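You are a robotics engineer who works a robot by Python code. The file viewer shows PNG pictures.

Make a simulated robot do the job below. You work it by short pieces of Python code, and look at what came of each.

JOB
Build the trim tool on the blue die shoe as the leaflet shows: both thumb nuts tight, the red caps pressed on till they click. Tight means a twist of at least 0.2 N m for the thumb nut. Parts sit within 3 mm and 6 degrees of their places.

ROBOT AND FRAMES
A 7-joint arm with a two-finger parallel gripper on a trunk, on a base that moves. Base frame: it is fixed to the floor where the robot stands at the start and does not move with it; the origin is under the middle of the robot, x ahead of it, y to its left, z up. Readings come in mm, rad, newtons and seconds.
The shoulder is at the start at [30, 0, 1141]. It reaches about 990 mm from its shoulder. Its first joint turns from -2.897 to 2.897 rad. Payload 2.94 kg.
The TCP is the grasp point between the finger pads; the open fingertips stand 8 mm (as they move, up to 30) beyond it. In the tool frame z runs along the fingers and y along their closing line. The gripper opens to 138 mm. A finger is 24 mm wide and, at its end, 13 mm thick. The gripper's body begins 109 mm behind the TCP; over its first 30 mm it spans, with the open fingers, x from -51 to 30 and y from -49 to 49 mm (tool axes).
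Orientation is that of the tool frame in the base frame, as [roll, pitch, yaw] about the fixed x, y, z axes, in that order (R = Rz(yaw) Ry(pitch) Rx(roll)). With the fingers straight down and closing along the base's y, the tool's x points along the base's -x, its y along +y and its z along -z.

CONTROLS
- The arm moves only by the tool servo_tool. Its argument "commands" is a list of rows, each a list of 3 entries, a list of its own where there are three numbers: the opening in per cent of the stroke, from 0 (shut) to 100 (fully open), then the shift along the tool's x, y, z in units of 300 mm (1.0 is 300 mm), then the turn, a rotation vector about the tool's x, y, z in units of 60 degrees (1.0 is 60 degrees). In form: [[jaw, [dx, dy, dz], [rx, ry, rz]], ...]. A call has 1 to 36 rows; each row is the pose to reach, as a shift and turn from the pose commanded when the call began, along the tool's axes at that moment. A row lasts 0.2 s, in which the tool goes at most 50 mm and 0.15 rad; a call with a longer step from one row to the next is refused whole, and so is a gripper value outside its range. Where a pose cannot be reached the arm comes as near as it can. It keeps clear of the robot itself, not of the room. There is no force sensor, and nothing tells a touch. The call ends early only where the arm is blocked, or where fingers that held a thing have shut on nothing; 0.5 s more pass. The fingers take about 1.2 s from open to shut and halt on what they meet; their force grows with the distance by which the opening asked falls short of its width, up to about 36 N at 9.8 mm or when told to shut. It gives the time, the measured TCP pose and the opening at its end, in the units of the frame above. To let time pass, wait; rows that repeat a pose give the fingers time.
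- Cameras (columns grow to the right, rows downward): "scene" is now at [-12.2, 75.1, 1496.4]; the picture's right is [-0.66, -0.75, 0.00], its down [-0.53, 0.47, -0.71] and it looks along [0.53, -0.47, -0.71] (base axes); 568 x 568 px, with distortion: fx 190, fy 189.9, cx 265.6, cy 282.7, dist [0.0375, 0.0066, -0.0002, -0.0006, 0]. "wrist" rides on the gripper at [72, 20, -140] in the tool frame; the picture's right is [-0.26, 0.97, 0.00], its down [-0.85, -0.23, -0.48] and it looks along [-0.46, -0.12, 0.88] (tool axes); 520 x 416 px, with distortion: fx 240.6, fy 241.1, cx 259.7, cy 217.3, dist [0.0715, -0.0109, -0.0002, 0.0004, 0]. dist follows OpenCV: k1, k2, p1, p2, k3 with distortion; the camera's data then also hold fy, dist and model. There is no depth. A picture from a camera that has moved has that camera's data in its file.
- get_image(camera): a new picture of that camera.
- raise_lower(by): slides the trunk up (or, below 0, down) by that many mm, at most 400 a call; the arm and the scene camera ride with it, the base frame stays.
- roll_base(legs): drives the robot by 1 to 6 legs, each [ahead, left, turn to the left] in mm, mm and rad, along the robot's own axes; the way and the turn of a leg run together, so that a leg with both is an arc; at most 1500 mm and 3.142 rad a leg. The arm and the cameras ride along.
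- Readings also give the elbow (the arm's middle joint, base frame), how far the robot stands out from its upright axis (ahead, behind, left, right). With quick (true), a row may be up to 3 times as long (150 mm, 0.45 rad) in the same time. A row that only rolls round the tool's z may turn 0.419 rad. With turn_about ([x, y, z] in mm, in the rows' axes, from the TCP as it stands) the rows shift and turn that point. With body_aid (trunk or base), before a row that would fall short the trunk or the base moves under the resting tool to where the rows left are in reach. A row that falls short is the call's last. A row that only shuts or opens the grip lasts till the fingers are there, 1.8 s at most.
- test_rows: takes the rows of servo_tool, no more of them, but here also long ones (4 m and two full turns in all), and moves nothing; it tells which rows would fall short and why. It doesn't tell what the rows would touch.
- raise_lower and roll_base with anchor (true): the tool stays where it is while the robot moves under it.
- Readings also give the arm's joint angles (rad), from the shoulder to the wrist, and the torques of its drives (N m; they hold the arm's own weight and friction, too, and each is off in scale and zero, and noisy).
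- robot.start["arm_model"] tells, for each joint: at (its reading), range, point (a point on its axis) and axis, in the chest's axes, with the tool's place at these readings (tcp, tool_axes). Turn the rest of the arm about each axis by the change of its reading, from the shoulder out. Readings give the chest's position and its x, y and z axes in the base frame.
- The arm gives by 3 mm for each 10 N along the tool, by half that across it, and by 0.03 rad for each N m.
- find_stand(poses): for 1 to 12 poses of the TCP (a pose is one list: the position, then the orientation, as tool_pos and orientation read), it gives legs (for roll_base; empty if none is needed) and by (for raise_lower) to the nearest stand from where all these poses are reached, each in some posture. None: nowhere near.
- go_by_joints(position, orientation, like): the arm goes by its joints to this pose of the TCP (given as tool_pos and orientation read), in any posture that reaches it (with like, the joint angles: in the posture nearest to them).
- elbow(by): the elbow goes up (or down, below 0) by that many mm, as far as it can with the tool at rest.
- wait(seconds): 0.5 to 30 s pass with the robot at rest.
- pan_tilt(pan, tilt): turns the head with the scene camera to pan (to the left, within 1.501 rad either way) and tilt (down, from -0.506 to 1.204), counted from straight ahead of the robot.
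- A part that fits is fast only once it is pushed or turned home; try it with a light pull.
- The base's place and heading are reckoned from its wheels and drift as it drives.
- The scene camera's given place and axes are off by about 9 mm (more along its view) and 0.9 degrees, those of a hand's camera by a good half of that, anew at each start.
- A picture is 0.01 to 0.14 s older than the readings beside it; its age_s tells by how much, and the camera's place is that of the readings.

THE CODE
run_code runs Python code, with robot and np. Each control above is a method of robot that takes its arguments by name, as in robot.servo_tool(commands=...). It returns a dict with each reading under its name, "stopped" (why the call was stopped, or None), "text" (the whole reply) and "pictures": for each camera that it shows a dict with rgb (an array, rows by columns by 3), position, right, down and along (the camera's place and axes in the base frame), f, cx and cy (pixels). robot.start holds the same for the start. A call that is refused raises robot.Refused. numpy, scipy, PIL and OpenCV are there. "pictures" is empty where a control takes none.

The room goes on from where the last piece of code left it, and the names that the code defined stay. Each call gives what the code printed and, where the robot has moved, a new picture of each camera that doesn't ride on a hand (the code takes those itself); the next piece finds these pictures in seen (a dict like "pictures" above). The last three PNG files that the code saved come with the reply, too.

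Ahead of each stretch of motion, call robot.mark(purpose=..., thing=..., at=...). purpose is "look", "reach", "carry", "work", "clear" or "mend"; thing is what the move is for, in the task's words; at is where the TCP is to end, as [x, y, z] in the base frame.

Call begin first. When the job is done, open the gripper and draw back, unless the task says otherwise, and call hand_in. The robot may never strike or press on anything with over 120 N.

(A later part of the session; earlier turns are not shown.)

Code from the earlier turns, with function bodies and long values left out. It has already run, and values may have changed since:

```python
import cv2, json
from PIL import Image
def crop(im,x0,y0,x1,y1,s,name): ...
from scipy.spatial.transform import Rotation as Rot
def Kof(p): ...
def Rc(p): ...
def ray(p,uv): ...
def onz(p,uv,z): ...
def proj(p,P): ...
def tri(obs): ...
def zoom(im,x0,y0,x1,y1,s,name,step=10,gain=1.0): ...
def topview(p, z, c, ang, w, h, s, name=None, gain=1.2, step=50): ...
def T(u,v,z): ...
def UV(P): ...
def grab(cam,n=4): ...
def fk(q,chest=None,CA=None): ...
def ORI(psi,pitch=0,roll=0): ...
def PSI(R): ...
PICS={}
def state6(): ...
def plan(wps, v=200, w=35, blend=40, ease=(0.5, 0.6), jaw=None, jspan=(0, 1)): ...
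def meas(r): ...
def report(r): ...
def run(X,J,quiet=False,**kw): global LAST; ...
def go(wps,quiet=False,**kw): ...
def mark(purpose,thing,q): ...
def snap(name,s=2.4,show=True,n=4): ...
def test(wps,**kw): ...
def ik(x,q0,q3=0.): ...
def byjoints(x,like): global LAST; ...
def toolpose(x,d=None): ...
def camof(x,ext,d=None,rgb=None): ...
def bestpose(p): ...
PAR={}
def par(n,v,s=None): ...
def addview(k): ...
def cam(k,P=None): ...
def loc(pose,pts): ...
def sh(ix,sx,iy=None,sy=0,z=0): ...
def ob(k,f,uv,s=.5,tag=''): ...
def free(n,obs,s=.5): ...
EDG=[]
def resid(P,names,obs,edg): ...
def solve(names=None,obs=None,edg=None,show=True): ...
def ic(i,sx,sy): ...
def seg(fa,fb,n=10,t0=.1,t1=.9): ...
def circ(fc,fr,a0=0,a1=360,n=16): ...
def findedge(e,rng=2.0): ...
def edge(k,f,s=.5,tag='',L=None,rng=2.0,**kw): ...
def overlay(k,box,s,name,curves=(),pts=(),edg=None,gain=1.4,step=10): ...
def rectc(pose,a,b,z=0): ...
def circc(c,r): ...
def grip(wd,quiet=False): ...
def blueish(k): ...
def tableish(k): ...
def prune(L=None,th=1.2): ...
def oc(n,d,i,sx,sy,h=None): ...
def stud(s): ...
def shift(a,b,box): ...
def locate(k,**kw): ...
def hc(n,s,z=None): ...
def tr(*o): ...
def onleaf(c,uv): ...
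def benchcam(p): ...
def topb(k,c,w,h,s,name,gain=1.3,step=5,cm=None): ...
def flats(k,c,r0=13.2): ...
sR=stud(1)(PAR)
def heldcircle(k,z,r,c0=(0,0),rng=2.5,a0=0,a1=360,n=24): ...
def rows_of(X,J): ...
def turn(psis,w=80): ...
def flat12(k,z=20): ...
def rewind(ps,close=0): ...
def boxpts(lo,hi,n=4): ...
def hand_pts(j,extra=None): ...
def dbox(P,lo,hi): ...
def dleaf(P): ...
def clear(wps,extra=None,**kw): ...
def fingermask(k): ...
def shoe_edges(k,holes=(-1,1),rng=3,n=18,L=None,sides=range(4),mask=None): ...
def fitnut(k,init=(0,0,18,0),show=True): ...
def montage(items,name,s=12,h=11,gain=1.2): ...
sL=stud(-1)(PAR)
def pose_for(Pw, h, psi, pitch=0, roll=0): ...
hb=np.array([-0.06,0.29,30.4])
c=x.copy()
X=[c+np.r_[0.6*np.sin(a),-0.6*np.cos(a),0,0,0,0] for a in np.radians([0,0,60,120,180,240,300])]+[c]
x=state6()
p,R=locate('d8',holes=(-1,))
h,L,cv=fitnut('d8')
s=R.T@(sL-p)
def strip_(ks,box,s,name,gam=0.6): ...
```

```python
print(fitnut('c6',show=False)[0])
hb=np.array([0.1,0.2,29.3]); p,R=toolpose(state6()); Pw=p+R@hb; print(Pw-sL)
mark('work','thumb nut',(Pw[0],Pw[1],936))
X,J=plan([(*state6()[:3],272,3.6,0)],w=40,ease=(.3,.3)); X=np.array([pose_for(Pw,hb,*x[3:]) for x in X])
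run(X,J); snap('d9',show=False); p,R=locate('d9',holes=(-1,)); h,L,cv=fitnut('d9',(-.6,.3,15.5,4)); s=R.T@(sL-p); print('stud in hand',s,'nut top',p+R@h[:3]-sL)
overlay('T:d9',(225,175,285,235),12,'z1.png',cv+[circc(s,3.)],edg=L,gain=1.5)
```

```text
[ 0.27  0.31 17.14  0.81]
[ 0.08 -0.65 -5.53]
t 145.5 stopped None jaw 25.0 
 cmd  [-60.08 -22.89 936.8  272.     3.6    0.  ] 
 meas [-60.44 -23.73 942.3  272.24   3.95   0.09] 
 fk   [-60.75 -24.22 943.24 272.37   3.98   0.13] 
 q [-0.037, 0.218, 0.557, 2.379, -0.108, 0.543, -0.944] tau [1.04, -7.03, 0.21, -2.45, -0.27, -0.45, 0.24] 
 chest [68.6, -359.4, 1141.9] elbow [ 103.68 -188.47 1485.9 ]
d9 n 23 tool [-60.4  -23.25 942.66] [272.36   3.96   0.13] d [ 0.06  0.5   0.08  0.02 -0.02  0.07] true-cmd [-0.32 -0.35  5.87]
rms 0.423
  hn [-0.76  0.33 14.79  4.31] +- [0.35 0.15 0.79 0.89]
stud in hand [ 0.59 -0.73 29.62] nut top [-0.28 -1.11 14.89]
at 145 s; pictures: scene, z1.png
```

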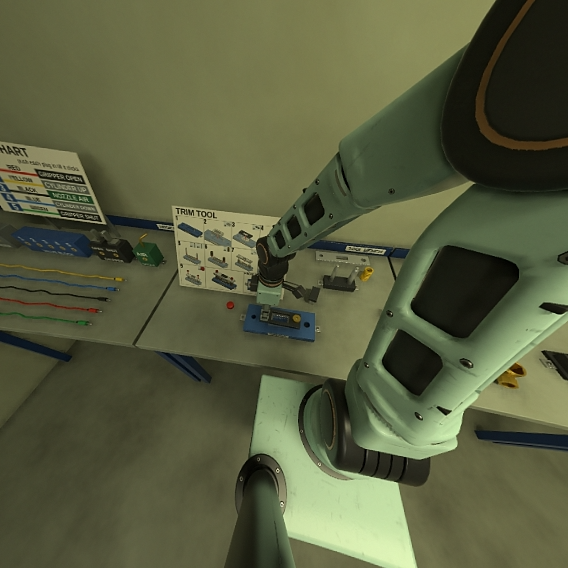

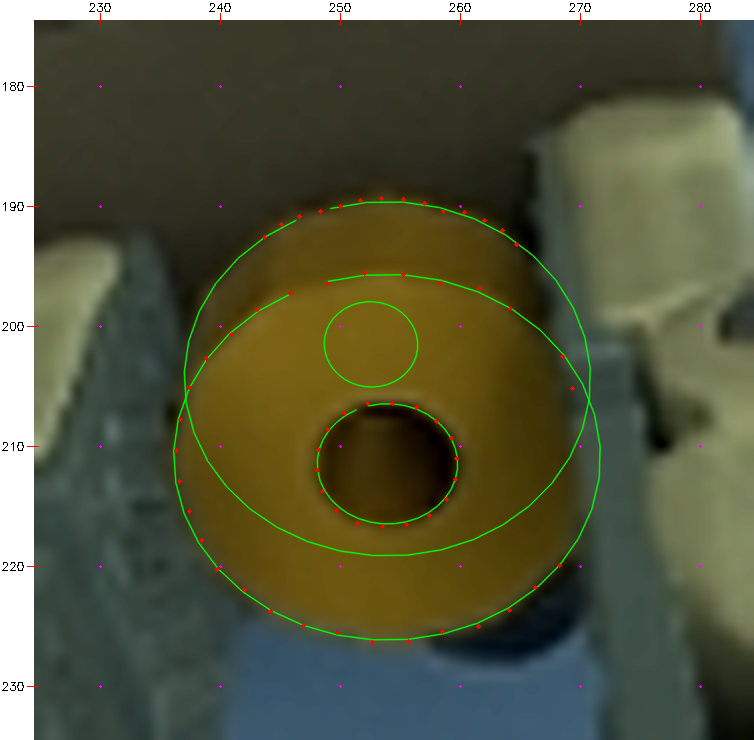

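```python
overlay('d9',(60,0,460,340),3.3,'z1.png',[rectc(PAR['shoe'],*PAR['sdim'][:2]),rectc(PAR['shoe'],69,27,21.3),circc(sh(4,-1)(PAR),8.2)]+[circc(np.r_[sR[:2],916],r_) for r_ in (12.7,4.2)],pts=[PAR['scrL']],gain=1.4)
for k in ['b3','c3','c4','c5','c6','c7','c8','d3','d4','d5','d6','d7','d8','d9']:
    r=PICS[k]['r']; p,R=toolpose(PICS[k]['x'],PAR['d_'+k]); pc,Rcm=toolpose(PICS[k]['cmd'])
    print(k,'dp',p-pc,'drot',np.degrees(Rot.from_matrix(R@Rcm.T).as_rotvec()),'tau',r['joint torques'],UV(r['chest position']),r['chest axes'][2],r['robot x, y, heading'])
print(LAST['text'])
```

```text
b3 dp [ 0.79  0.51 -0.66] drot [-0.16  0.16 -0.25] tau [0.85, -14.25, 1.43, -5.41, 0.14, 0.19, 0.04] [ 126.46 -324.77 1140.6 ] [0.0004, 0.0, 1.0] [72.2, -356.8, -0.258]
c3 dp [ 0.47  0.16 -0.17] drot [ 0.14  0.21 -0.36] tau [0.81, -9.36, 1.52, -4.52, 0.13, 0.09, 0.04] [ 126.6  -324.94 1140.5 ] [0.0002, -0.0001, 1.0] [72.3, -356.8, -0.258]
c4 dp [0.36 0.1  3.91] drot [ 0.09  0.22 -0.33] tau [-0.7, -4.84, 1.24, -2.66, 0.03, -0.64, 0.09] [ 126.04 -324.37 1141.2 ] [-0.001, -0.0001, 1.0] [72.2, -356.8, -0.258]
c5 dp [0.64 0.08 3.55] drot [ 0.12 -0.19  0.19] tau [-0.05, -7.89, 0.67, -2.64, 0.11, -0.37, 0.1] [ 125.99 -324.17 1140.9 ] [-0.0007, 0.0, 1.0] [72.3, -356.8, -0.258]
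c6 dp [ 0.44 -0.2   3.04] drot [-0.15  0.01  0.36] tau [-0.29, -9.69, 0.71, -3.22, 0.02, -0.3, 0.07] [ 125.94 -323.98 1140.9 ] [-0.0005, 0.0, 1.0] [72.3, -356.8, -0.258]
c7 dp [ 0.49  0.57 -0.3 ] drot [ 0.01 -0.26  0.14] tau [0.15, -9.55, 1.76, -3.89, 0.09, 0.03, 0.1] [ 125.03 -325.25 1142.  ] [0.0, 0.0, 1.0] [72.3, -356.8, -0.258]
c8 dp [ 0.13  0.22 -1.38] drot [ 0.1  -0.11  0.06] tau [0.2, -16.21, 0.83, -5.47, 0.01, 0.11, 0.07] [ 124.96 -324.96 1142.  ] [0.0003, 0.0, 1.0] [72.2, -356.8, -0.258]
d3 dp [-0.92  0.48  0.15] drot [-0.03 -0.14 -0.08] tau [0.67, -12.21, 2.7, -4.45, 0.14, -0.02, 0.06] [ 126.17 -325.26 1140.6 ] [0.0002, 0.0, 1.0] [72.3, -356.8, -0.258]
d4 dp [-1.09  0.37  6.32] drot [-0.03  0.22 -0.24] tau [0.19, -6.1, 1.15, -0.6, -0.16, 0.23, 0.06] [ 126.27 -326.79 1141.9 ] [-0.0012, -0.0004, 1.0] [72.3, -356.8, -0.259]
d5 dp [-0.02  0.1  -0.55] drot [ 0.27  0.13 -0.19] tau [-0.07, -13.62, 2.81, -4.69, 0.08, 0.27, 0.09] [ 126.32 -323.88 1140.7 ] [0.0001, 0.0001, 1.0] [72.3, -356.8, -0.259]
d6 dp [0.07 0.43 1.02] drot [ 0.32  0.2  -0.17] tau [-0.5, -12.12, 2.49, -3.78, -0.06, 0.01, 0.1] [ 126.5  -324.14 1140.9 ] [-0.0002, -0.0001, 1.0] [72.3, -356.8, -0.258]
d7 dp [-0.38  0.69  0.99] drot [ 0.27  0.16 -0.24] tau [0.76, -13.14, 2.76, -3.6, 0.1, 0.01, 0.05] [ 126.5  -324.14 1140.8 ] [-0.0002, -0.0001, 1.0] [72.3, -356.8, -0.258]
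d8 dp [0.08 0.9  2.49] drot [ 0.42  0.19 -0.31] tau [0.26, -11.48, 2.86, -2.86, 0.32, 0.01, 0.06] [ 126.72 -324.19 1140.9 ] [-0.0003, -0.0002, 1.0] [72.3, -356.8, -0.259]
d9 dp [-0.32 -0.35  5.87] drot [0.12 0.37 0.35] tau [1.04, -7.03, 0.21, -2.45, -0.27, -0.45, 0.24] [ 125.87 -326.07 1141.9 ] [-0.0014, -0.0001, 1.0] [72.3, -356.8, -0.259]
time_s: 145.5
tool_pos: [408.5, -256.5, 942.3]
orientation: [-3.14, 0.069, -1.79]
gripper_width: 25.0
joint angles: [-0.037, 0.218, 0.557, 2.379, -0.108, 0.543, -0.944]
joint torques: [1.04, -7.03, 0.21, -2.45, -0.27, -0.45, 0.24]
elbow: [207.3, -373.1, 1485.9]
joints allow a turn about the tool's z of: [5.061, -2.967]
trunk travel left (down, up): [-361.0, 92.0]
robot x, y, heading: [72.3, -356.8, -0.259]
stands out: [355.0, 283.0, 283.0, 283.0]
chest position: [68.6, -359.4, 1141.9]
chest axes: [[0.9657, -0.2597, 0.0013], [0.2597, 0.9657, 0.0005], [-0.0014, -0.0001, 1.0]]
head pan, tilt: [0.15, 0.918]
at 145 s; pictures: z1.png
```

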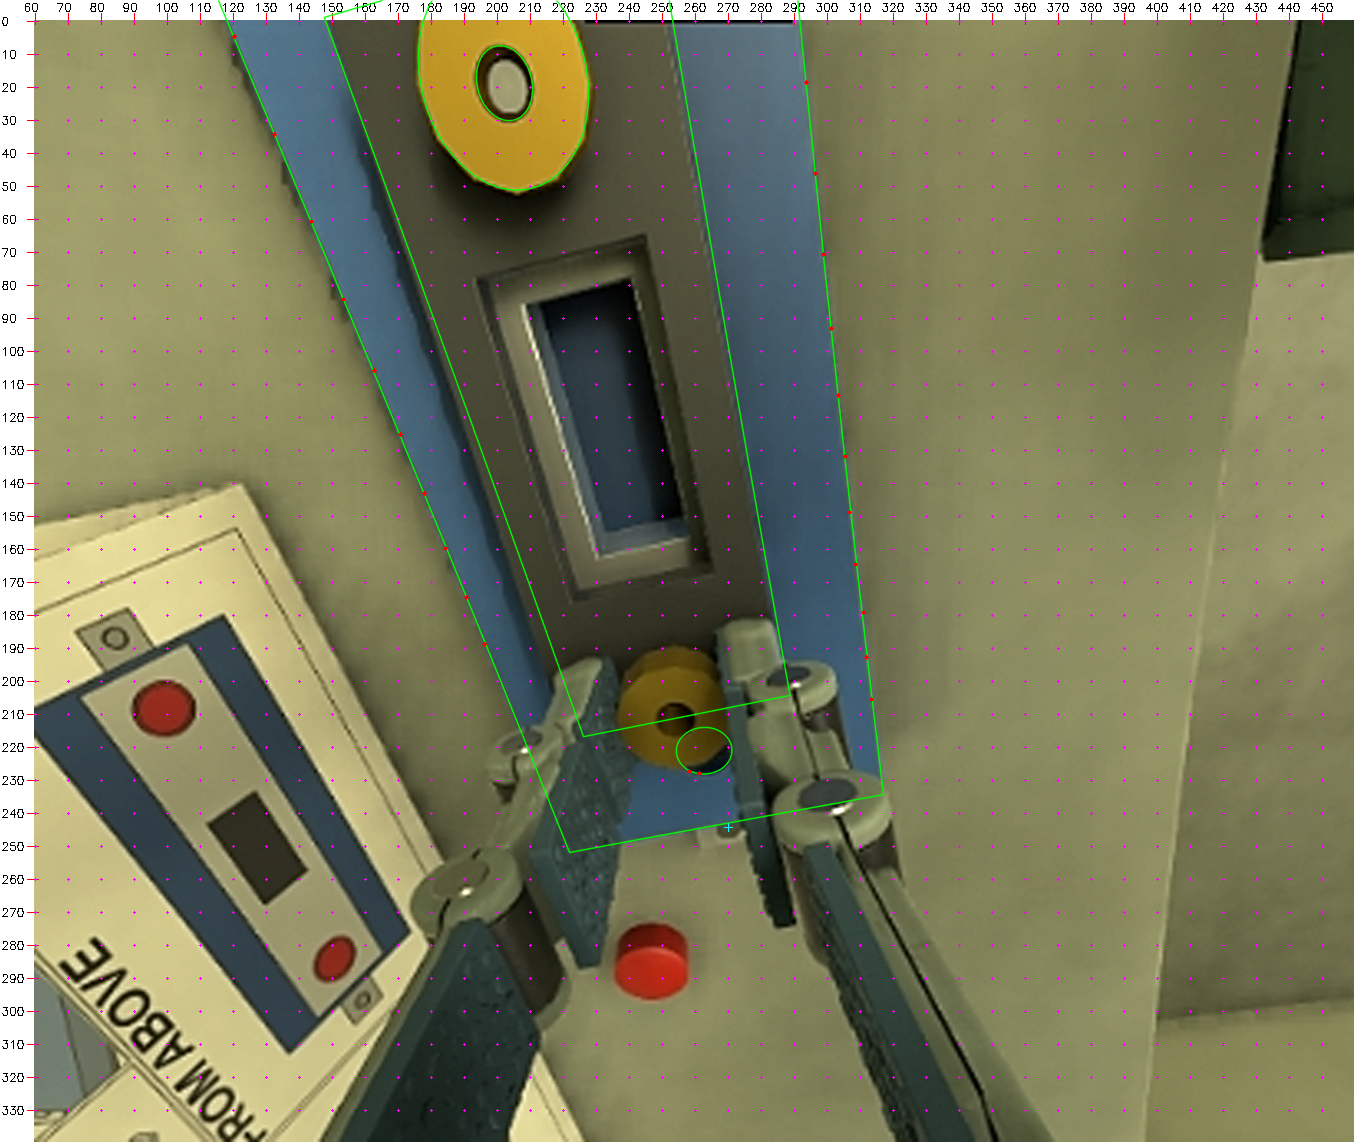

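```python
x=state6(); x[:3]+=[.4,.45,8.7]
mark('mend','thumb nut',x)
def look_nut(k,init=(-.7,.3,15,4.3)):
    snap(k,show=False); addview(k); L=[]; shoe_edges(k,L=L,holes=(-1,),rng=2.5,n=30)
    edge(k,circ(lambda P:np.r_[stud(1)(P)[:2],916],lambda P:12.75,n=24),L=L,rng=2.5,s=.7)
    solve(['d_'+k],[],L,show=False); prune(L,.8); solve(['d_'+k],[],L,show=False)
    p,R=toolpose(PICS[k]['x'],PAR['d_'+k]); h,L2,cv=fitnut(k,init,show=False); s=R.T@(sL-p)
    ax=np.array([np.sin(np.radians(h[3]-.7)),0,1]); top=h[:3]+[-.25,-.08,.5]; bot=p+R@(top+14*ax)
    print(k,'n',sum(e['ok'].sum() for e in L),'true-cmd',p-state6()[:3],'nut',h,'stud in hand',s,'\n  stud-bottom',sL-bot,'axis deg',np.degrees(R@ax)[:2],'lean',LAST['chest axes'][2])
    overlay('T:'+k,(225,175,285,235),10,'z1.png',cv+[circc(s,3.)],edg=L2,gain=1.8); return sL-bot
go([x],v=15); off=look_nut('d10')
```

```text
t 146.8 stopped None jaw 25.0 
 cmd  [-59.68 -22.44 945.5  272.     3.6    0.  ] 
 meas [-59.23 -21.65 946.1  271.9    3.5    0.09] 
 fk   [-58.78 -23.74 946.79 271.91   3.58   0.13] 
 q [-0.038, 0.206, 0.555, 2.374, -0.105, 0.56, -0.939] tau [0.03, -13.51, 1.51, -4.35, 0.13, -0.08, 0.12] 
 chest [68.2, -359.8, 1141.6] elbow [ 103.16 -194.71 1487.6 ]
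d10 n 55 true-cmd [0.45 0.13 0.78] nut [-0.83  0.26 14.97  4.3 ] stud in hand [-0.6   0.17 33.3 ] 
  stud-bottom [-0.64 -0.   -3.8 ] axis deg [0.04 0.11] lean [-0.0002, 0.0, 1.0]
at 147 s; pictures: scene, z1.png
```

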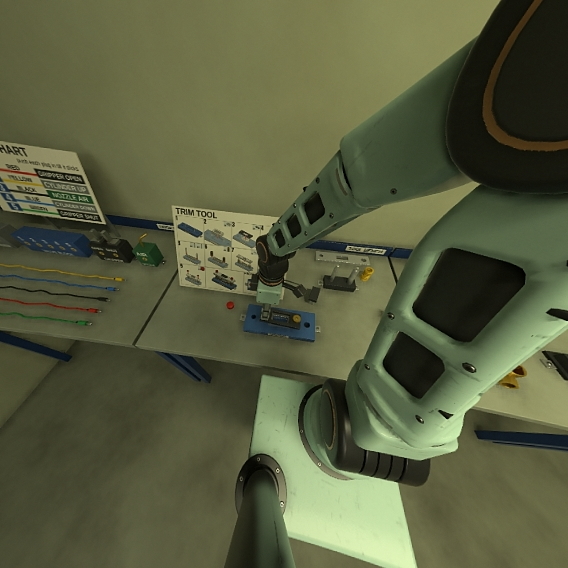

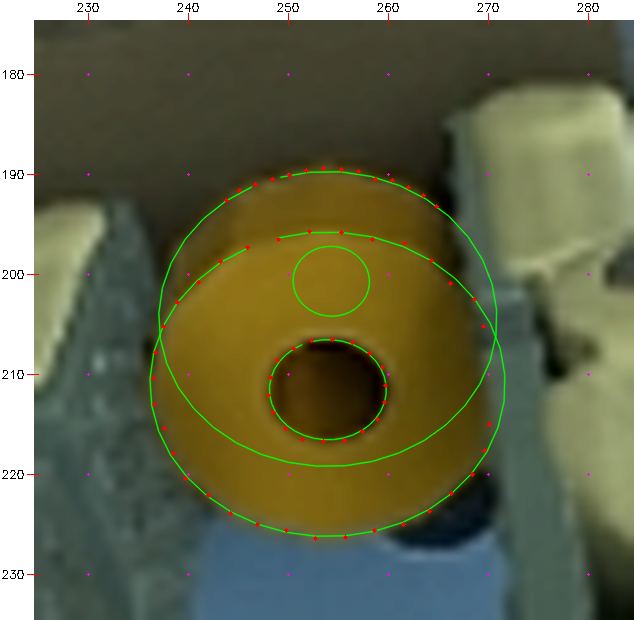

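```python
x=state6(); x[:2]+=[-.4,0]
go([(*x[:2],944,*x[3:]),(*x[:2],939,*x[3:])],v=6,blend=.1); off=look_nut('d11')
```

```text
t 148.7 stopped None jaw 25.0 
 cmd  [-60.08 -22.44 939.   272.     3.6    0.  ] 
 meas [-58.21 -22.   945.2  271.9    3.9    0.26] 
 fk   [-58.64 -22.3  945.13 271.9    3.86   0.09] 
 q [-0.035, 0.213, 0.555, 2.377, -0.105, 0.55, -0.942] tau [-0.06, -7.33, 1.2, -2.43, -0.16, -0.29, 0.11] 
 chest [69.5, -360.4, 1142.2] elbow [ 103.68 -188.47 1487.  ]
d11 n 57 true-cmd [0.83 0.13 5.69] nut [-0.66  0.39 14.52  4.04] stud in hand [-0.5   0.21 31.72] 
  stud-bottom [-0.6   0.08 -2.67] axis deg [-0.56  0.18] lean [-0.001, -0.0003, 1.0]
at 149 s; pictures: scene, z1.png
```

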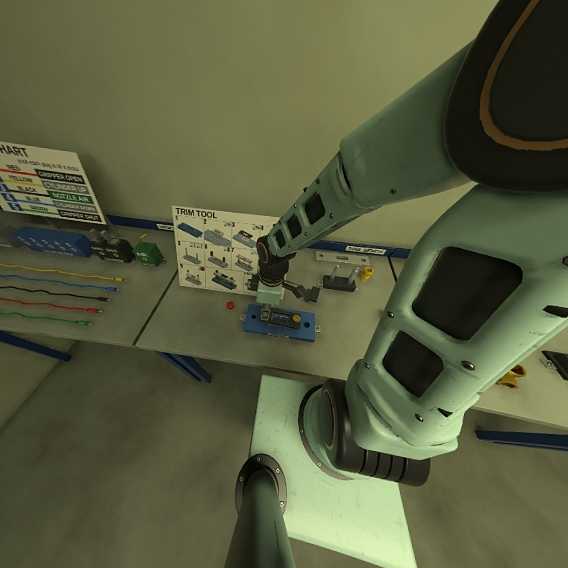

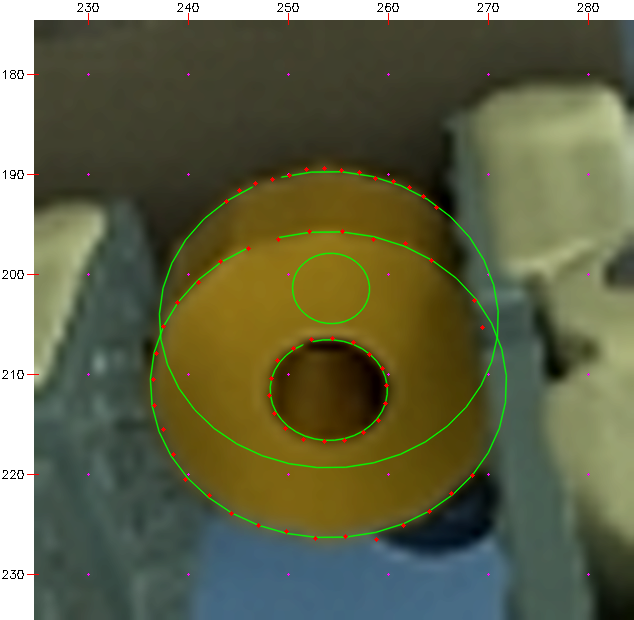

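```python
x=state6()
X=[x+[-.2,0,5.3,0,0,0],x+[-.6,.05,5.5,0,0,0],x+[-.65,.05,5.5,0,0,0],x+[-.65,.05,4.5,0,0,0],x+[-.65,.05,3.2,0,0,0],x+[-.65,.05,2,0,0,0]]
run(np.array(X),np.zeros(len(X))); off=look_nut('d12')
```

```text
t 150.0 stopped None jaw 25.0 
 cmd  [-60.73 -22.39 941.   272.     3.6    0.  ] 
 meas [-58.76 -23.07 944.7  271.9    3.61   0.21] 
 fk   [-59.85 -22.27 946.06 271.86   3.68   0.21] 
 q [-0.044, 0.211, 0.553, 2.375, -0.11, 0.553, -0.93] tau [-0.41, -8.46, 1.94, -2.99, 0.43, -0.6, 0.01] 
 chest [69.7, -360.6, 1142.3] elbow [ 105.32 -192.69 1485.9 ]
d12 n 56 true-cmd [ 0.94 -0.04  4.34] nut [-0.75  0.33 14.79  4.27] stud in hand [-0.05  0.12 32.33] 
  stud-bottom [-0.12  0.14 -3.04] axis deg [-0.08  0.2 ] lean [-0.0007, -0.0006, 1.0]
at 150 s; pictures: scene, z1.png
```

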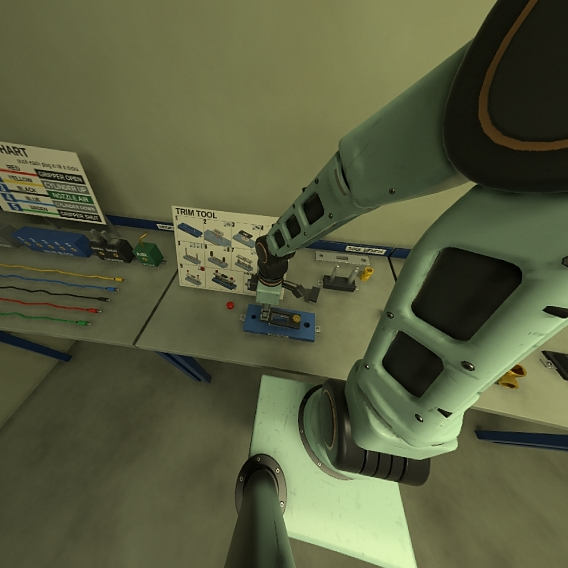

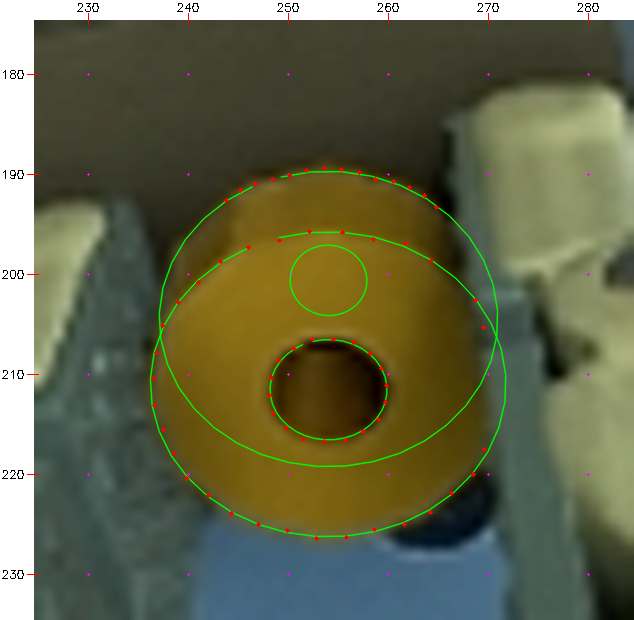

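```python
def spin(psi,dz=0,dxy=(0,0),pitch=None,w=30,hb=np.array([0.1,0.25,31.])):
    x=state6(); p,R=toolpose(x); Pw=p+R@hb
    X,J=plan([(*x[:3],psi,x[4] if pitch is None else pitch,0)],w=w,ease=(.3,.3)); n=len(X)
    X=np.array([pose_for(Pw+np.r_[dxy,dz]*min(1,(i+1)/2),hb,*q[3:]) for i,q in enumerate(X)]); return run(X,J)
spin(232,dz=1.8,pitch=3.3); off=look_nut('d13')
```

```text
t 152.1 stopped None jaw 25.0 
 cmd  [-61.08 -23.55 942.81 232.     3.3    0.  ] 
 meas [-57.47 -24.8  945.2  232.48   3.04  -0.49] 
 fk   [-58.38 -24.66 946.15 232.38   3.07  -0.51] 
 q [-0.195, 0.182, 0.412, 2.393, -0.093, 0.536, -0.241] tau [0.51, -12.87, 1.53, -5.59, 0.15, -1.59, 0.11] 
 chest [69.7, -360.4, 1142.1] elbow [  94.53 -198.85 1490.3 ]
d13 n 60 true-cmd [ 2.16 -1.63  2.39] nut [-0.6   0.31 14.43  4.35] stud in hand [-2.27 -0.57 32.29] 
  stud-bottom [-1.5   2.13 -3.24] axis deg [ 0.2  -0.74] lean [-0.0008, -0.0004, 1.0]
at 152 s; pictures: scene, z1.png
```

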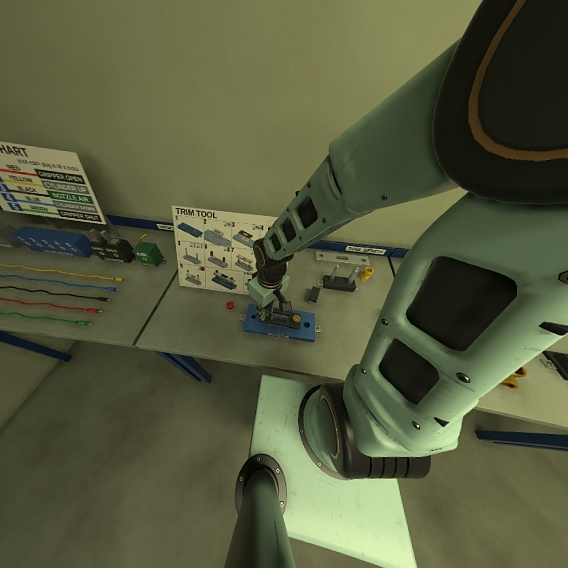

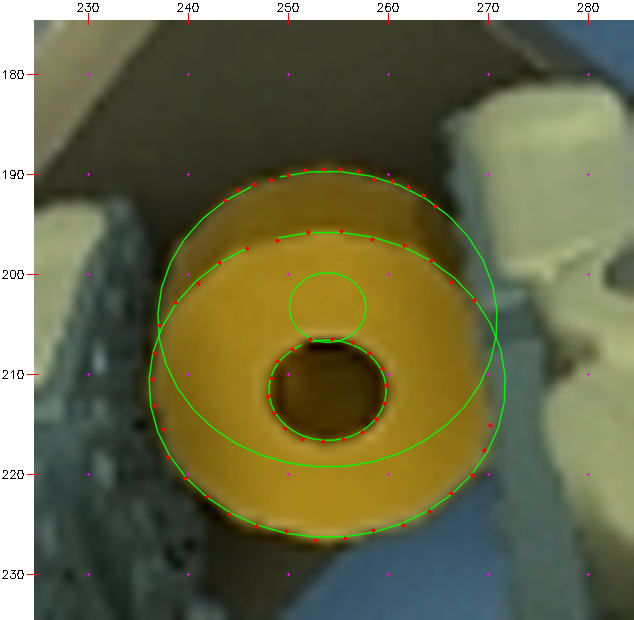

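```python
PICS['c11']=PICS['tmpv']; locate('c11')
# left stud: silhouette edges in several views
par('stL',[*stud(-1)(PAR)[:2],4.0]); par('stR',[*stud(1)(PAR)[:2],916.])
def sil(k,fc,fr,z0,z1,side,n=5):
    zs=np.linspace(z0,z1,n); cp=cam(k)['position']
    def f(P,dt=0):
        c=fc(P); d=cp[:2]-c; D=np.linalg.norm(d); r=fr(P); a=np.arctan2(d[1],d[0])+side*np.arccos(r/D)
        return np.stack([c[0]+r*np.cos(a)+0*zs,c[1]+r*np.sin(a)+0*zs,zs+dt*10],1)
    return f
VW=['a6','a7','b4','c3','c4','c5','c6','c7','c8','c9','c10','c11']
for k in VW:
    EDG[:]=[e for e in EDG if not(e['k']==k and e['tag']=='shoe')]; shoe_edges(k,rng=1.5,n=24,holes=(1,) if k in('a6','a7','b4','c3','c4','c11') else ())
    for sd in (-1,1): e=edge(k,sil(k,lambda P:P['stL'][:2],lambda P:P['stL'][2],904,909,sd),rng=1.2,tag='stud',w=.5); F=fingermask(k); e['ok']&=np.array([not F[int(np.clip(q[1],0,415)),int(np.clip(q[0],0,519))] for q in e['uv']])
DV=['d3','d4','d5','d6','d7','d8','d9','d10','d11','d12','d13']
for k in DV:
    EDG[:]=[e for e in EDG if e['k']!=k]; shoe_edges(k,rng=1.5,n=24,holes=(-1,))
    a=(120,330) if False else (0,360)
    if PICS[k]['cmd'][3]>300: a=(-130,-10)
    edge(k,circ(lambda P:P['stR'],lambda P:12.72,*a,n=24),rng=1.5,s=.7,tag='nutR')
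prune(th=1.0)
names=['ext','shoe','sdim','rh','stL','stR']+['d_'+k for k in VW+DV+['a1','a2','a3','a4','b3']]
import time; t0=time.time(); solve(names,show=['ext','shoe','sdim','stL','stR']); print(time.time()-t0, stud(-1)(PAR),stud(1)(PAR))
```

```text
c11 n 41 tool [ 45.98 -22.55 935.69] [235.84   0.07   0.07] d [ 0.15 -0.04 -0.12 -0.01 -0.01  0.01] true-cmd [ 0.5   0.45 -0.81]
rms 0.415
  ext [ 2.11  4.93  0.95 -0.03 -0.04 -0.05] +- [0.09 0.11 0.1  0.03 0.02 0.02]
  shoe [ -7.9  -22.64 880.64  -0.17] +- [0.07 0.07 0.13 0.03]
  sdim [122.02  49.89  38.82  23.79  94.15  53.94] +- [0.07 0.05 0.09 0.12 0.07 0.19]
  stL [-61.85 -22.54   3.96] +- [0.15 0.1  0.04]
  stR [ 46.31 -22.74 916.53] +- [0.14 0.09 0.18]
18.71781897544861 [-61.84 -22.48 913.1 ] [ 46.03 -22.8  913.1 ]
at 152 s; pictures: none, as the robot has not moved
```

```python
par('nsh',[12.56,9.7,4.22],[.3,1,.2])
def nutedges(k,n,g_):
    def X(P,Q): h=P[n]; return h[:3]+Q@(Rot.from_euler('y',h[3],degrees=True)*Rot.from_euler('z',h[4],degrees=True)).as_matrix().T
    L=[]; ts=np.array([-1.9,0,1.9])
    def side(a,low):
        a=np.radians(a); return lambda P,dt=0: X(P,np.stack([P['nsh'][0]*np.cos(a)-(ts+dt)*np.sin(a),P['nsh'][0]*np.sin(a)+(ts+dt)*np.cos(a),low*P['nsh'][1]+0*ts],1))
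    for a in range(0,360,30):
        if a not in (90,): edge('T:'+k,side(a,0),L=L,rng=g_,w=.7,thr=2.5,s=.3)
    for a in (-30,0,30): edge('T:'+k,side(a,1),L=L,rng=g_,w=.7,thr=2,s=.3)
    aa=np.linspace(0,2*np.pi,18,endpoint=False)
    edge('T:'+k,lambda P,dt=0:X(P,np.stack([P['nsh'][2]*np.cos(aa+dt),P['nsh'][2]*np.sin(aa+dt),0*aa],1)),L=L,rng=g_,w=.5,s=.3)
    return L
res={}
for k,z,tl in [('c3',18,0),('c4',18,0),('c5',18,0),('c6',18,0),('c7',15,0),('c8',15,0),('c9',17.7,0),('c10',20,0),('c11',20,0),('d2',17.4,0),('d3',17.4,0)]+[(k,15.5,3.6) for k in DV[1:]]:
    n='h_'+k; par(n,[-.5 if k!='c10' else -2,.2,z,tl,-3.6 if k in('c10','c11') else 0],[3,1,3,8,8])
    for g_ in (2,1):
        L=nutedges(k,n,g_); solve([n],[],L,show=False)
    h=PAR[n]; p,R=toolpose(PICS[k]['x'],PAR['d_'+k]); ax=np.array([np.sin(np.radians(h[3])),0,1]); S=PAR['stR'][:2] if k[0]=='c' else PAR['stL'][:2]
    top=p+R@h[:3]; bot=top+R@ax*15.5; o=np.r_[S-bot[:2],0]
    print(k,'psi',PICS[k]['cmd'][3],h,'topz %.1f'%top[2],'stud-top in hand',(R.T@np.r_[S-top[:2],0])[:2],'stud-bot hand',(R.T@o)[:2],'world',o[:2]); res[k]=h; del PAR[n]
```

```text
c3 psi 362.0 [ 0.4   0.35 17.09  0.58 -0.06] topz 934.7 stud-top in hand [0.02 0.12] stud-bot hand [-0.17  0.17] world [ 0.18 -0.17]
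c4 psi 362.0 [ 0.3   0.33 17.38  0.02  0.41] topz 923.3 stud-top in hand [-0.2  -0.13] stud-bot hand [-0.23 -0.07] world [-0.06 -0.23]
c5 psi 182.0 [ 0.02  0.14 17.79  0.39  0.04] topz 922.2 stud-top in hand [-0.41 -0.16] stud-bot hand [-0.49 -0.11] world [0.09 0.49]
c6 psi 38.0 [ 0.42  0.34 16.81  0.2   0.2 ] topz 922.7 stud-top in hand [-0.22  0.17] stud-bot hand [-0.25  0.2 ] world [ 0.31 -0.08]
c7 psi 368.0 [ 0.02  0.09 13.57  0.91  0.03] topz 923.0 stud-top in hand [-0.54 -0.17] stud-bot hand [-0.78 -0.24] world [-0.13 -0.81]
c8 psi 38.0 [ 0.18  0.29 13.75  0.18  0.61] topz 921.6 stud-top in hand [-0.4   0.12] stud-bot hand [-0.46  0.08] world [ 0.34 -0.31]
c9 psi 38.0 [ 0.76  0.37 15.54  0.29  0.72] topz 919.7 stud-top in hand [-0.51 -0.11] stud-bot hand [-0.54 -0.14] world [ 0.23 -0.51]
c10 psi 120.0 [-1.17  0.31 18.25 -0.1  -3.83] topz 918.0 stud-top in hand [-0.49 -0.17] stud-bot hand [-0.5  -0.16] world [0.51 0.11]
c11 psi 235.0 [ 0.58  0.22 18.46  0.2  -4.39] topz 917.1 stud-top in hand [-0.15 -0.21] stud-bot hand [-0.19 -0.19] world [-0.05  0.27]
d2 psi 268.7 [ 0.1   0.34 17.09 -0.07 -0.33] topz 874.7 stud-top in hand [-65.57 345.  ] stud-bot hand [-65.56 344.97] world [ -72.59 -343.56]
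d3 psi 392.0 [ 0.28  0.39 16.55  0.11  1.35] topz 935.5 stud-top in hand [-1.19  0.68] stud-bot hand [-1.2   0.65] world [ 1.19 -0.67]
d4 psi 392.0 [-0.35  0.46 15.02  4.05  0.76] topz 927.9 stud-top in hand [-0.19  0.08] stud-bot hand [-1.31  0.14] world [ 0.81 -1.04]
d5 psi 392.0 [-0.34  0.48 14.85  3.89  0.93] topz 929.9 stud-top in hand [ 0.06 -0.78] stud-bot hand [-0.13 -0.79] world [-0.6  -0.53]
d6 psi 392.0 [-0.36  0.48 14.8   3.97  0.81] topz 927.2 stud-top in hand [-0.79 -0.41] stud-bot hand [-1.01 -0.41] world [ 0.19 -1.07]
d7 psi 392.0 [-0.37  0.47 14.79  3.91  1.04] topz 926.2 stud-top in hand [-0.95  0.1 ] stud-bot hand [-1.14  0.1 ] world [ 0.69 -0.92]
d8 psi 392.0 [-0.56  0.37 14.13  3.93  0.34] topz 925.1 stud-top in hand [-0.5  -0.39] stud-bot hand [-0.74 -0.41] world [ 0.04 -0.85]
d9 psi 272.0 [-0.71  0.32 14.66  3.52 -1.48] topz 928.1 stud-top in hand [ 0.05 -1.03] stud-bot hand [ 0.18 -0.99] world [0.14 1.  ]
d10 psi 272.0 [-0.81  0.25 14.9   3.51 -0.92] topz 931.4 stud-top in hand [-1.2   0.03] stud-bot hand [-1.18  0.06] world [-1.18 -0.1 ]
d11 psi 272.0 [-0.78  0.28 14.82  3.67 -0.78] topz 929.9 stud-top in hand [-1.15  0.01] stud-bot hand [-1.08  0.06] world [-1.08 -0.09]
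d12 psi 272.0 [-0.76  0.29 14.79  3.6  -0.43] topz 930.6 stud-top in hand [-0.68 -0.04] stud-bot hand [-0.66  0.01] world [-0.66 -0.03]
d13 psi 232.0 [-0.7   0.23 14.62  3.58  0.58] topz 930.6 stud-top in hand [-2.55 -0.24] stud-bot hand [-2.68 -0.39] world [-1.89  1.94]
at 152 s; pictures: none, as the robot has not moved
```

```python
sL=np.r_[PAR['stL'][:2],913.1]
def look_nut(k,init=(-.6,.3,14.8,3.7,0)):
    snap(k,show=False); addview(k)
    for g_ in (2.5,1.2):
        L=[]; shoe_edges(k,L=L,holes=(-1,),rng=g_,n=30); a=(-130,-10) if PICS[k]['cmd'][3]>300 else (0,360)
        edge(k,circ(lambda P:P['stR'],lambda P:12.72,*a,n=24),L=L,rng=g_,s=.7)
        solve(['d_'+k],[],L,show=False); prune(L,.8); solve(['d_'+k],[],L,show=False)
    p,R=toolpose(PICS[k]['x'],PAR['d_'+k]); par('hh',init,[3,1,3,8,8])
    for g_ in (2,1): L2=nutedges(k,'hh',g_); solve(['hh'],[],L2,show=False)
    h=PAR['hh']; ax=np.array([np.sin(np.radians(h[3])),0,1]); top=h[:3]+[-.43,-.07,1.0]; bot=p+R@(top+15.5*ax)
    print(k,'n',sum(e['ok'].sum() for e in L),'true-cmd',p-state6()[:3],'nut',h,'top z',(p+R@top)[2].round(1),'\n  stud-bottom',sL-bot,'axis deg',np.degrees(R@ax)[:2],'lean',LAST['chest axes'][2])
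    overlay('T:'+k,(225,175,285,235),10,'z1.png',[circc(R.T@(sL-p),3.)],edg=L2,gain=1.3); return sL-bot
hb=np.array([-0.2,0.2,31.3]); bias=np.array([-0.2,0.3,0])
x=state6(); e1=pose_for(sL+[0,0,26]-bias,hb,250,3.7); e2=pose_for(sL+[0,0,26]-bias,hb,362,3.7); e3=pose_for(sL+[0,0,7]-bias,hb,362,3.7)
mark('mend','thumb nut',e3)
go([(x[0],x[1],962,*x[3:]),e1,e2,e3],v=50,w=40,blend=4); off=look_nut('d14')
```

```text
t 157.1 stopped None jaw 25.0 
 cmd  [-61.93 -20.63 951.32 362.     3.7    0.  ] 
 meas [-62.33 -20.91 950.7    1.79   3.61  -0.09] 
 fk   [-60.34 -20.57 950.53   1.84   3.65  -0.18] 
 q [0.059, 0.284, 0.702, 2.288, -0.232, 0.703, -2.368] tau [0.17, -14.27, 1.85, -4.67, 0.03, 0.08, 0.12] 
 chest [70.0, -360.9, 1141.1] elbow [ 109.41 -170.61 1478.6 ]
d14 n 78 true-cmd [ 0.18  0.41 -0.67] nut [-0.63  0.29 14.5   3.93  0.63] top z 935.3 
  stud-bottom [-0.49 -0.36 -6.62] axis deg [0.19 0.27] lean [0.0, 0.0, 1.0]
at 157 s; pictures: scene, z1.png
```

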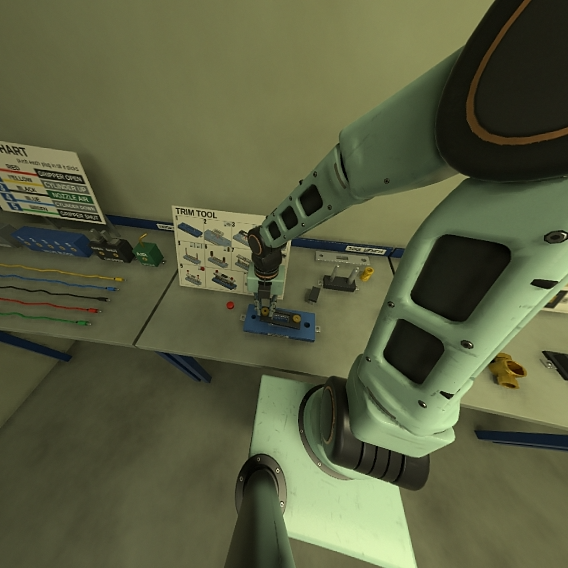

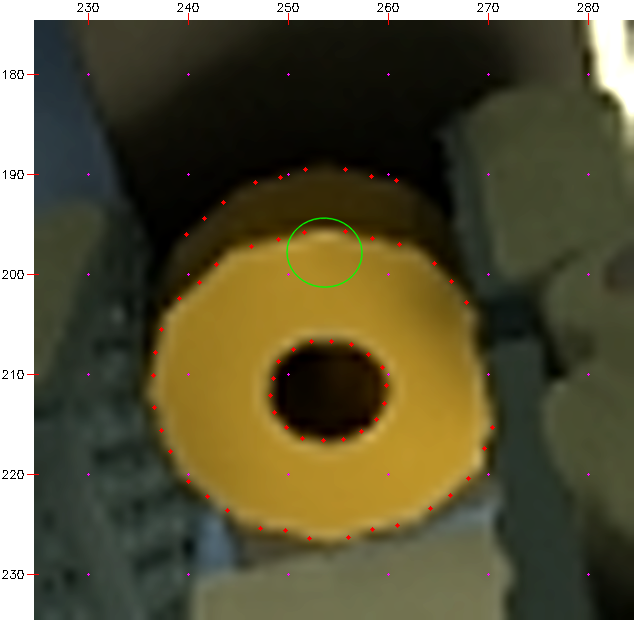

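```python
x=state6(); x[:2]+=off[:2]
go([(*x[:2],947.2,*x[3:])],v=10); off=look_nut('d15')
if np.hypot(*off[:2])<0.45:
    x=state6(); x[:2]+=off[:2]*.8
    X=np.array([x]+[x-[0,0,d,0,0,0] for d in (.3,1.5,3,4.5,6)])
    run(X,np.zeros(len(X))); off=look_nut('d16')
```

```text
t 158.2 stopped None jaw 25.0 
 cmd  [-62.42 -20.99 947.2  362.     3.7    0.  ] 
 meas [-62.18 -20.67 948.2    1.91   3.5   -0.09] 
 fk   [-60.54 -19.71 948.24   1.83   3.5   -0.06] 
 q [0.056, 0.29, 0.698, 2.29, -0.239, 0.693, -2.363] tau [0.29, -12.57, 1.77, -4.16, -0.06, 0.06, 0.12] 
 chest [70.0, -360.9, 1141.2] elbow [ 111.37 -164.3  1475.2 ]
d15 n 78 true-cmd [0.27 0.97 1.06] nut [-0.63  0.29 14.5   3.74  0.34] top z 932.9 
  stud-bottom [-0.02 -0.55 -4.23] axis deg [0.06 0.16] lean [-0.0001, 0.0, 1.0]
at 158 s; pictures: scene, z1.png
```

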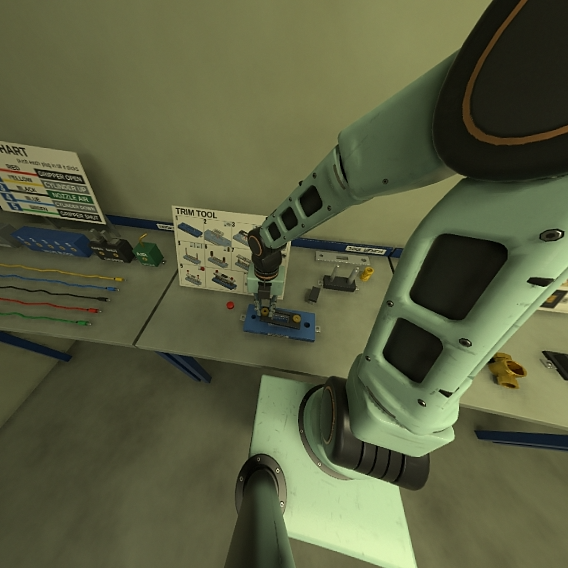

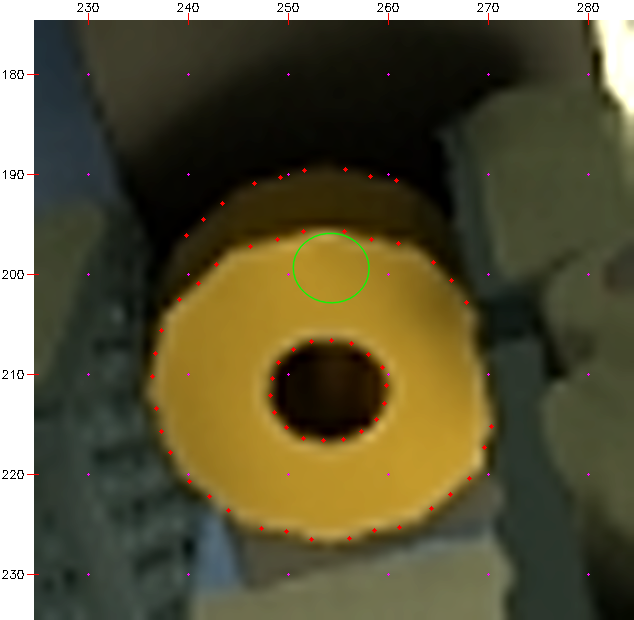

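```python
x=state6(); x[:2]+=off[:2]
X=np.array([x-[0,0,d,0,0,0] for d in (.8,1.7,2.5)]); run(X,np.zeros(len(X)),quiet=True); off=look_nut('d16')
if np.hypot(*off[:2])<0.45:
    x=state6(); x[:2]+=off[:2]*.8
    X=np.array([x-[0,0,d,0,0,0] for d in (.3,1.5,3,4.5)])
    run(X,np.zeros(len(X))); off=look_nut('d17')
```

```text
d16 n 78 true-cmd [0.16 0.87 0.39] nut [-0.61  0.3  14.45  3.69  0.95] top z 929.7 
  stud-bottom [ 0.02  0.13 -1.11] axis deg [0.21 0.03] lean [0.0, 0.0, 1.0]
t 160.2 stopped None jaw 25.0 
 cmd  [-62.43 -21.43 940.2  362.     3.7    0.  ] 
 meas [-62.86 -22.4  941.2    1.91   3.5   -0.09] 
 fk   [-60.27 -21.47 941.75   1.8    3.51  -0.12] 
 q [0.044, 0.304, 0.689, 2.299, -0.257, 0.674, -2.344] tau [0.3, -13.58, 2.06, -3.28, 0.24, 0.43, 0.04] 
 chest [70.0, -360.9, 1141.2] elbow [ 112.63 -160.87 1480.7 ]
d17 n 77 true-cmd [-0.08  0.38  1.69] nut [-0.61  0.3  14.45  3.67  0.73] top z 926.5 
  stud-bottom [0.32 0.44 2.1 ] axis deg [0.08 0.17] lean [0.0, -0.0001, 1.0]
at 160 s; pictures: scene, z1.png
```

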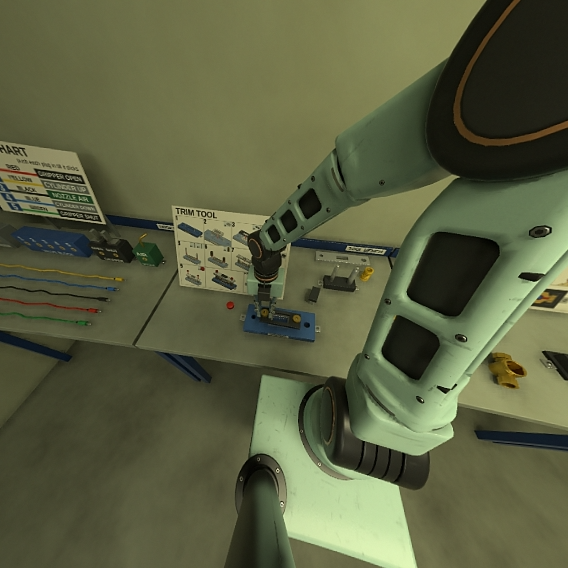

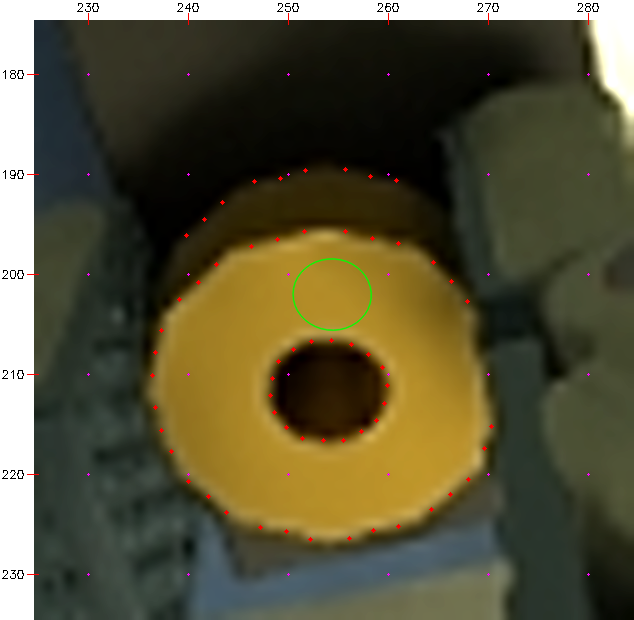

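```python
x=state6(); x[:2]+=off[:2]*.8
X=np.array([x-[0,0,d,0,0,0] for d in (.3,1.5,3,4.5,6)])
run(X,np.zeros(len(X))); off=look_nut('d18')
```

```text
t 161.4 stopped None jaw 25.0 
 cmd  [-62.17 -21.08 934.2  362.     3.7    0.  ] 
 meas [-61.97 -20.3  938.1    1.97   3.44   0.15] 
 fk   [-61.52 -21.41 938.16   1.93   3.32   0.12] 
 q [0.038, 0.314, 0.684, 2.3, -0.267, 0.661, -2.337] tau [-0.13, -9.5, 1.65, -2.64, -0.05, -0.41, 0.15] 
 chest [69.0, -360.8, 1140.7] elbow [ 108.56 -156.05 1475.9 ]
d18 n 79 true-cmd [-0.24  0.38  4.48] nut [-0.6   0.31 14.43  3.54  1.  ] top z 923.3 
  stud-bottom [0.29 0.08 5.3 ] axis deg [-0.06  0.11] lean [-0.0008, -0.0003, 1.0]
at 161 s; pictures: scene, z1.png
```

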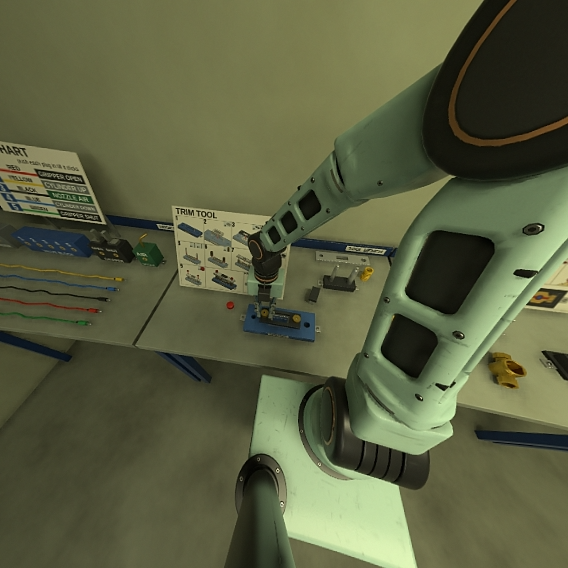

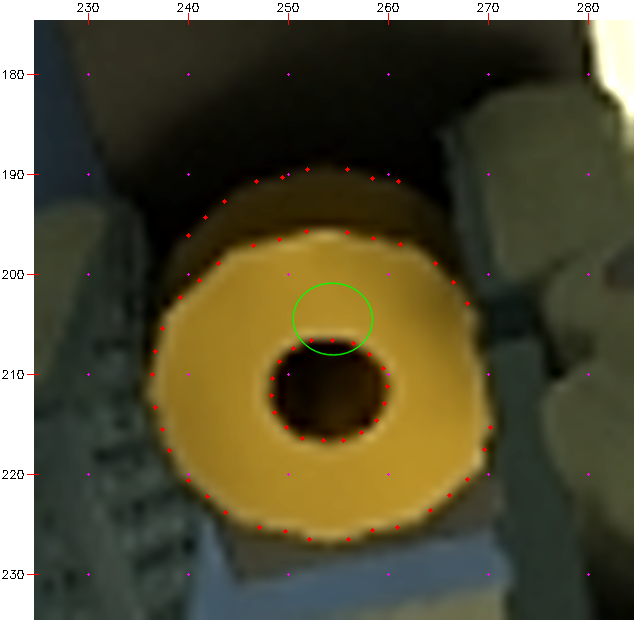

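```python
strip_(['c3','c4','c5','d15','d17','d18'],(243,200,265,220),20,'z1.png',.45)
```

```text
at 161 s; pictures: z1.png
```

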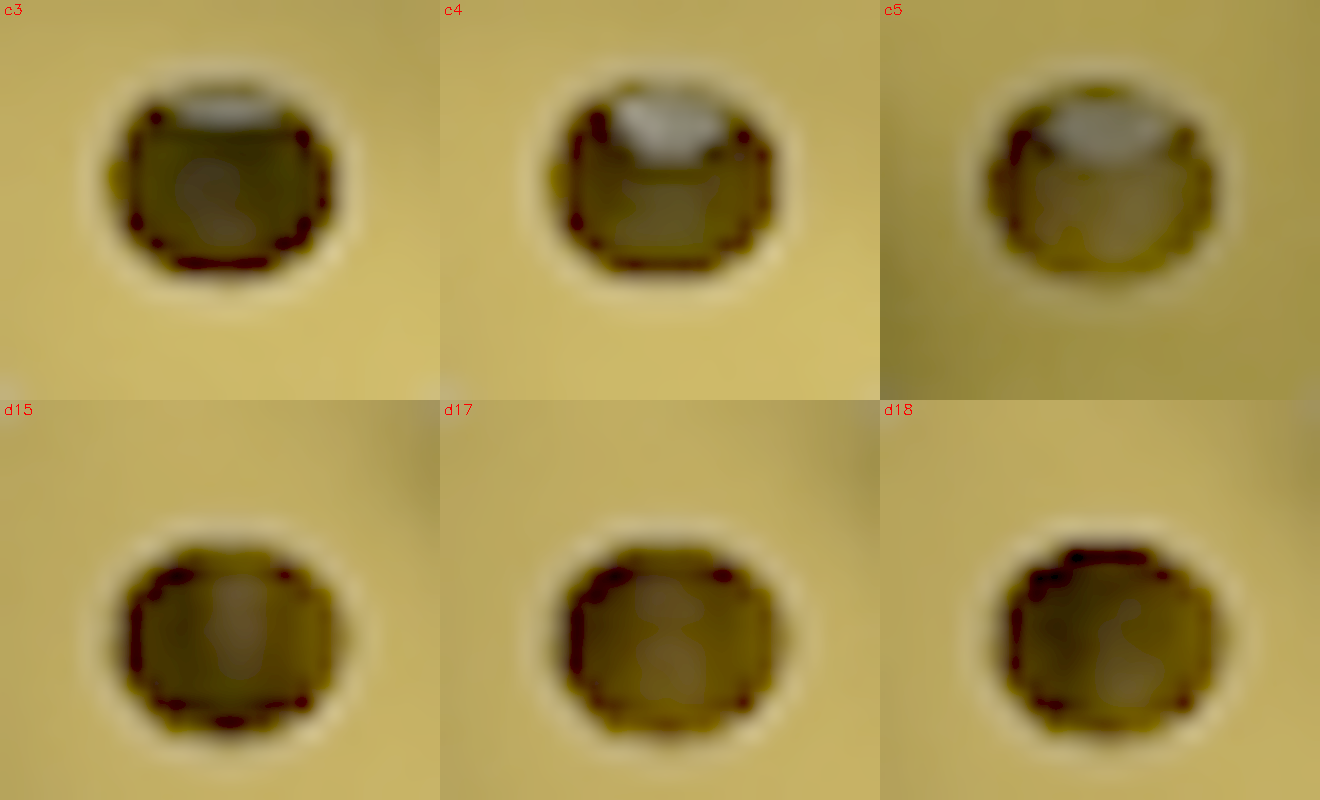

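```python
mark('work','thumb nut',(sL[0],sL[1],934))
spin(317,dxy=(.25,.05),hb=np.array([-0.15,0.23,30.])); off=look_nut('d19'); strip_(['c4','d18','d19'],(243,200,265,220),20,'z2.png',.45)
```

```text
t 163.7 stopped None jaw 25.0 
 cmd  [-60.37 -21.43 934.2  317.     3.7    0.  ] 
 meas [-61.09 -22.86 939.1  317.39   3.67   0.26] 
 fk   [-59.94 -22.13 938.02 317.43   3.63   0.31] 
 q [-0.056, 0.26, 0.539, 2.337, -0.124, 0.595, -1.719] tau [1.53, -9.63, 0.39, -2.84, -0.25, 0.35, 0.26] 
 chest [69.0, -360.4, 1140.5] elbow [ 101.83 -174.79 1481.2 ]
d19 n 68 true-cmd [-0.8   0.11  4.48] nut [-0.09  0.22 15.36  4.26 -2.53] top z 922.4 
  stud-bottom [ 0.24 -0.15  6.25] axis deg [0.25 0.54] lean [-0.0008, 0.0001, 1.0]
at 164 s; pictures: scene, z1.png, z2.png
```

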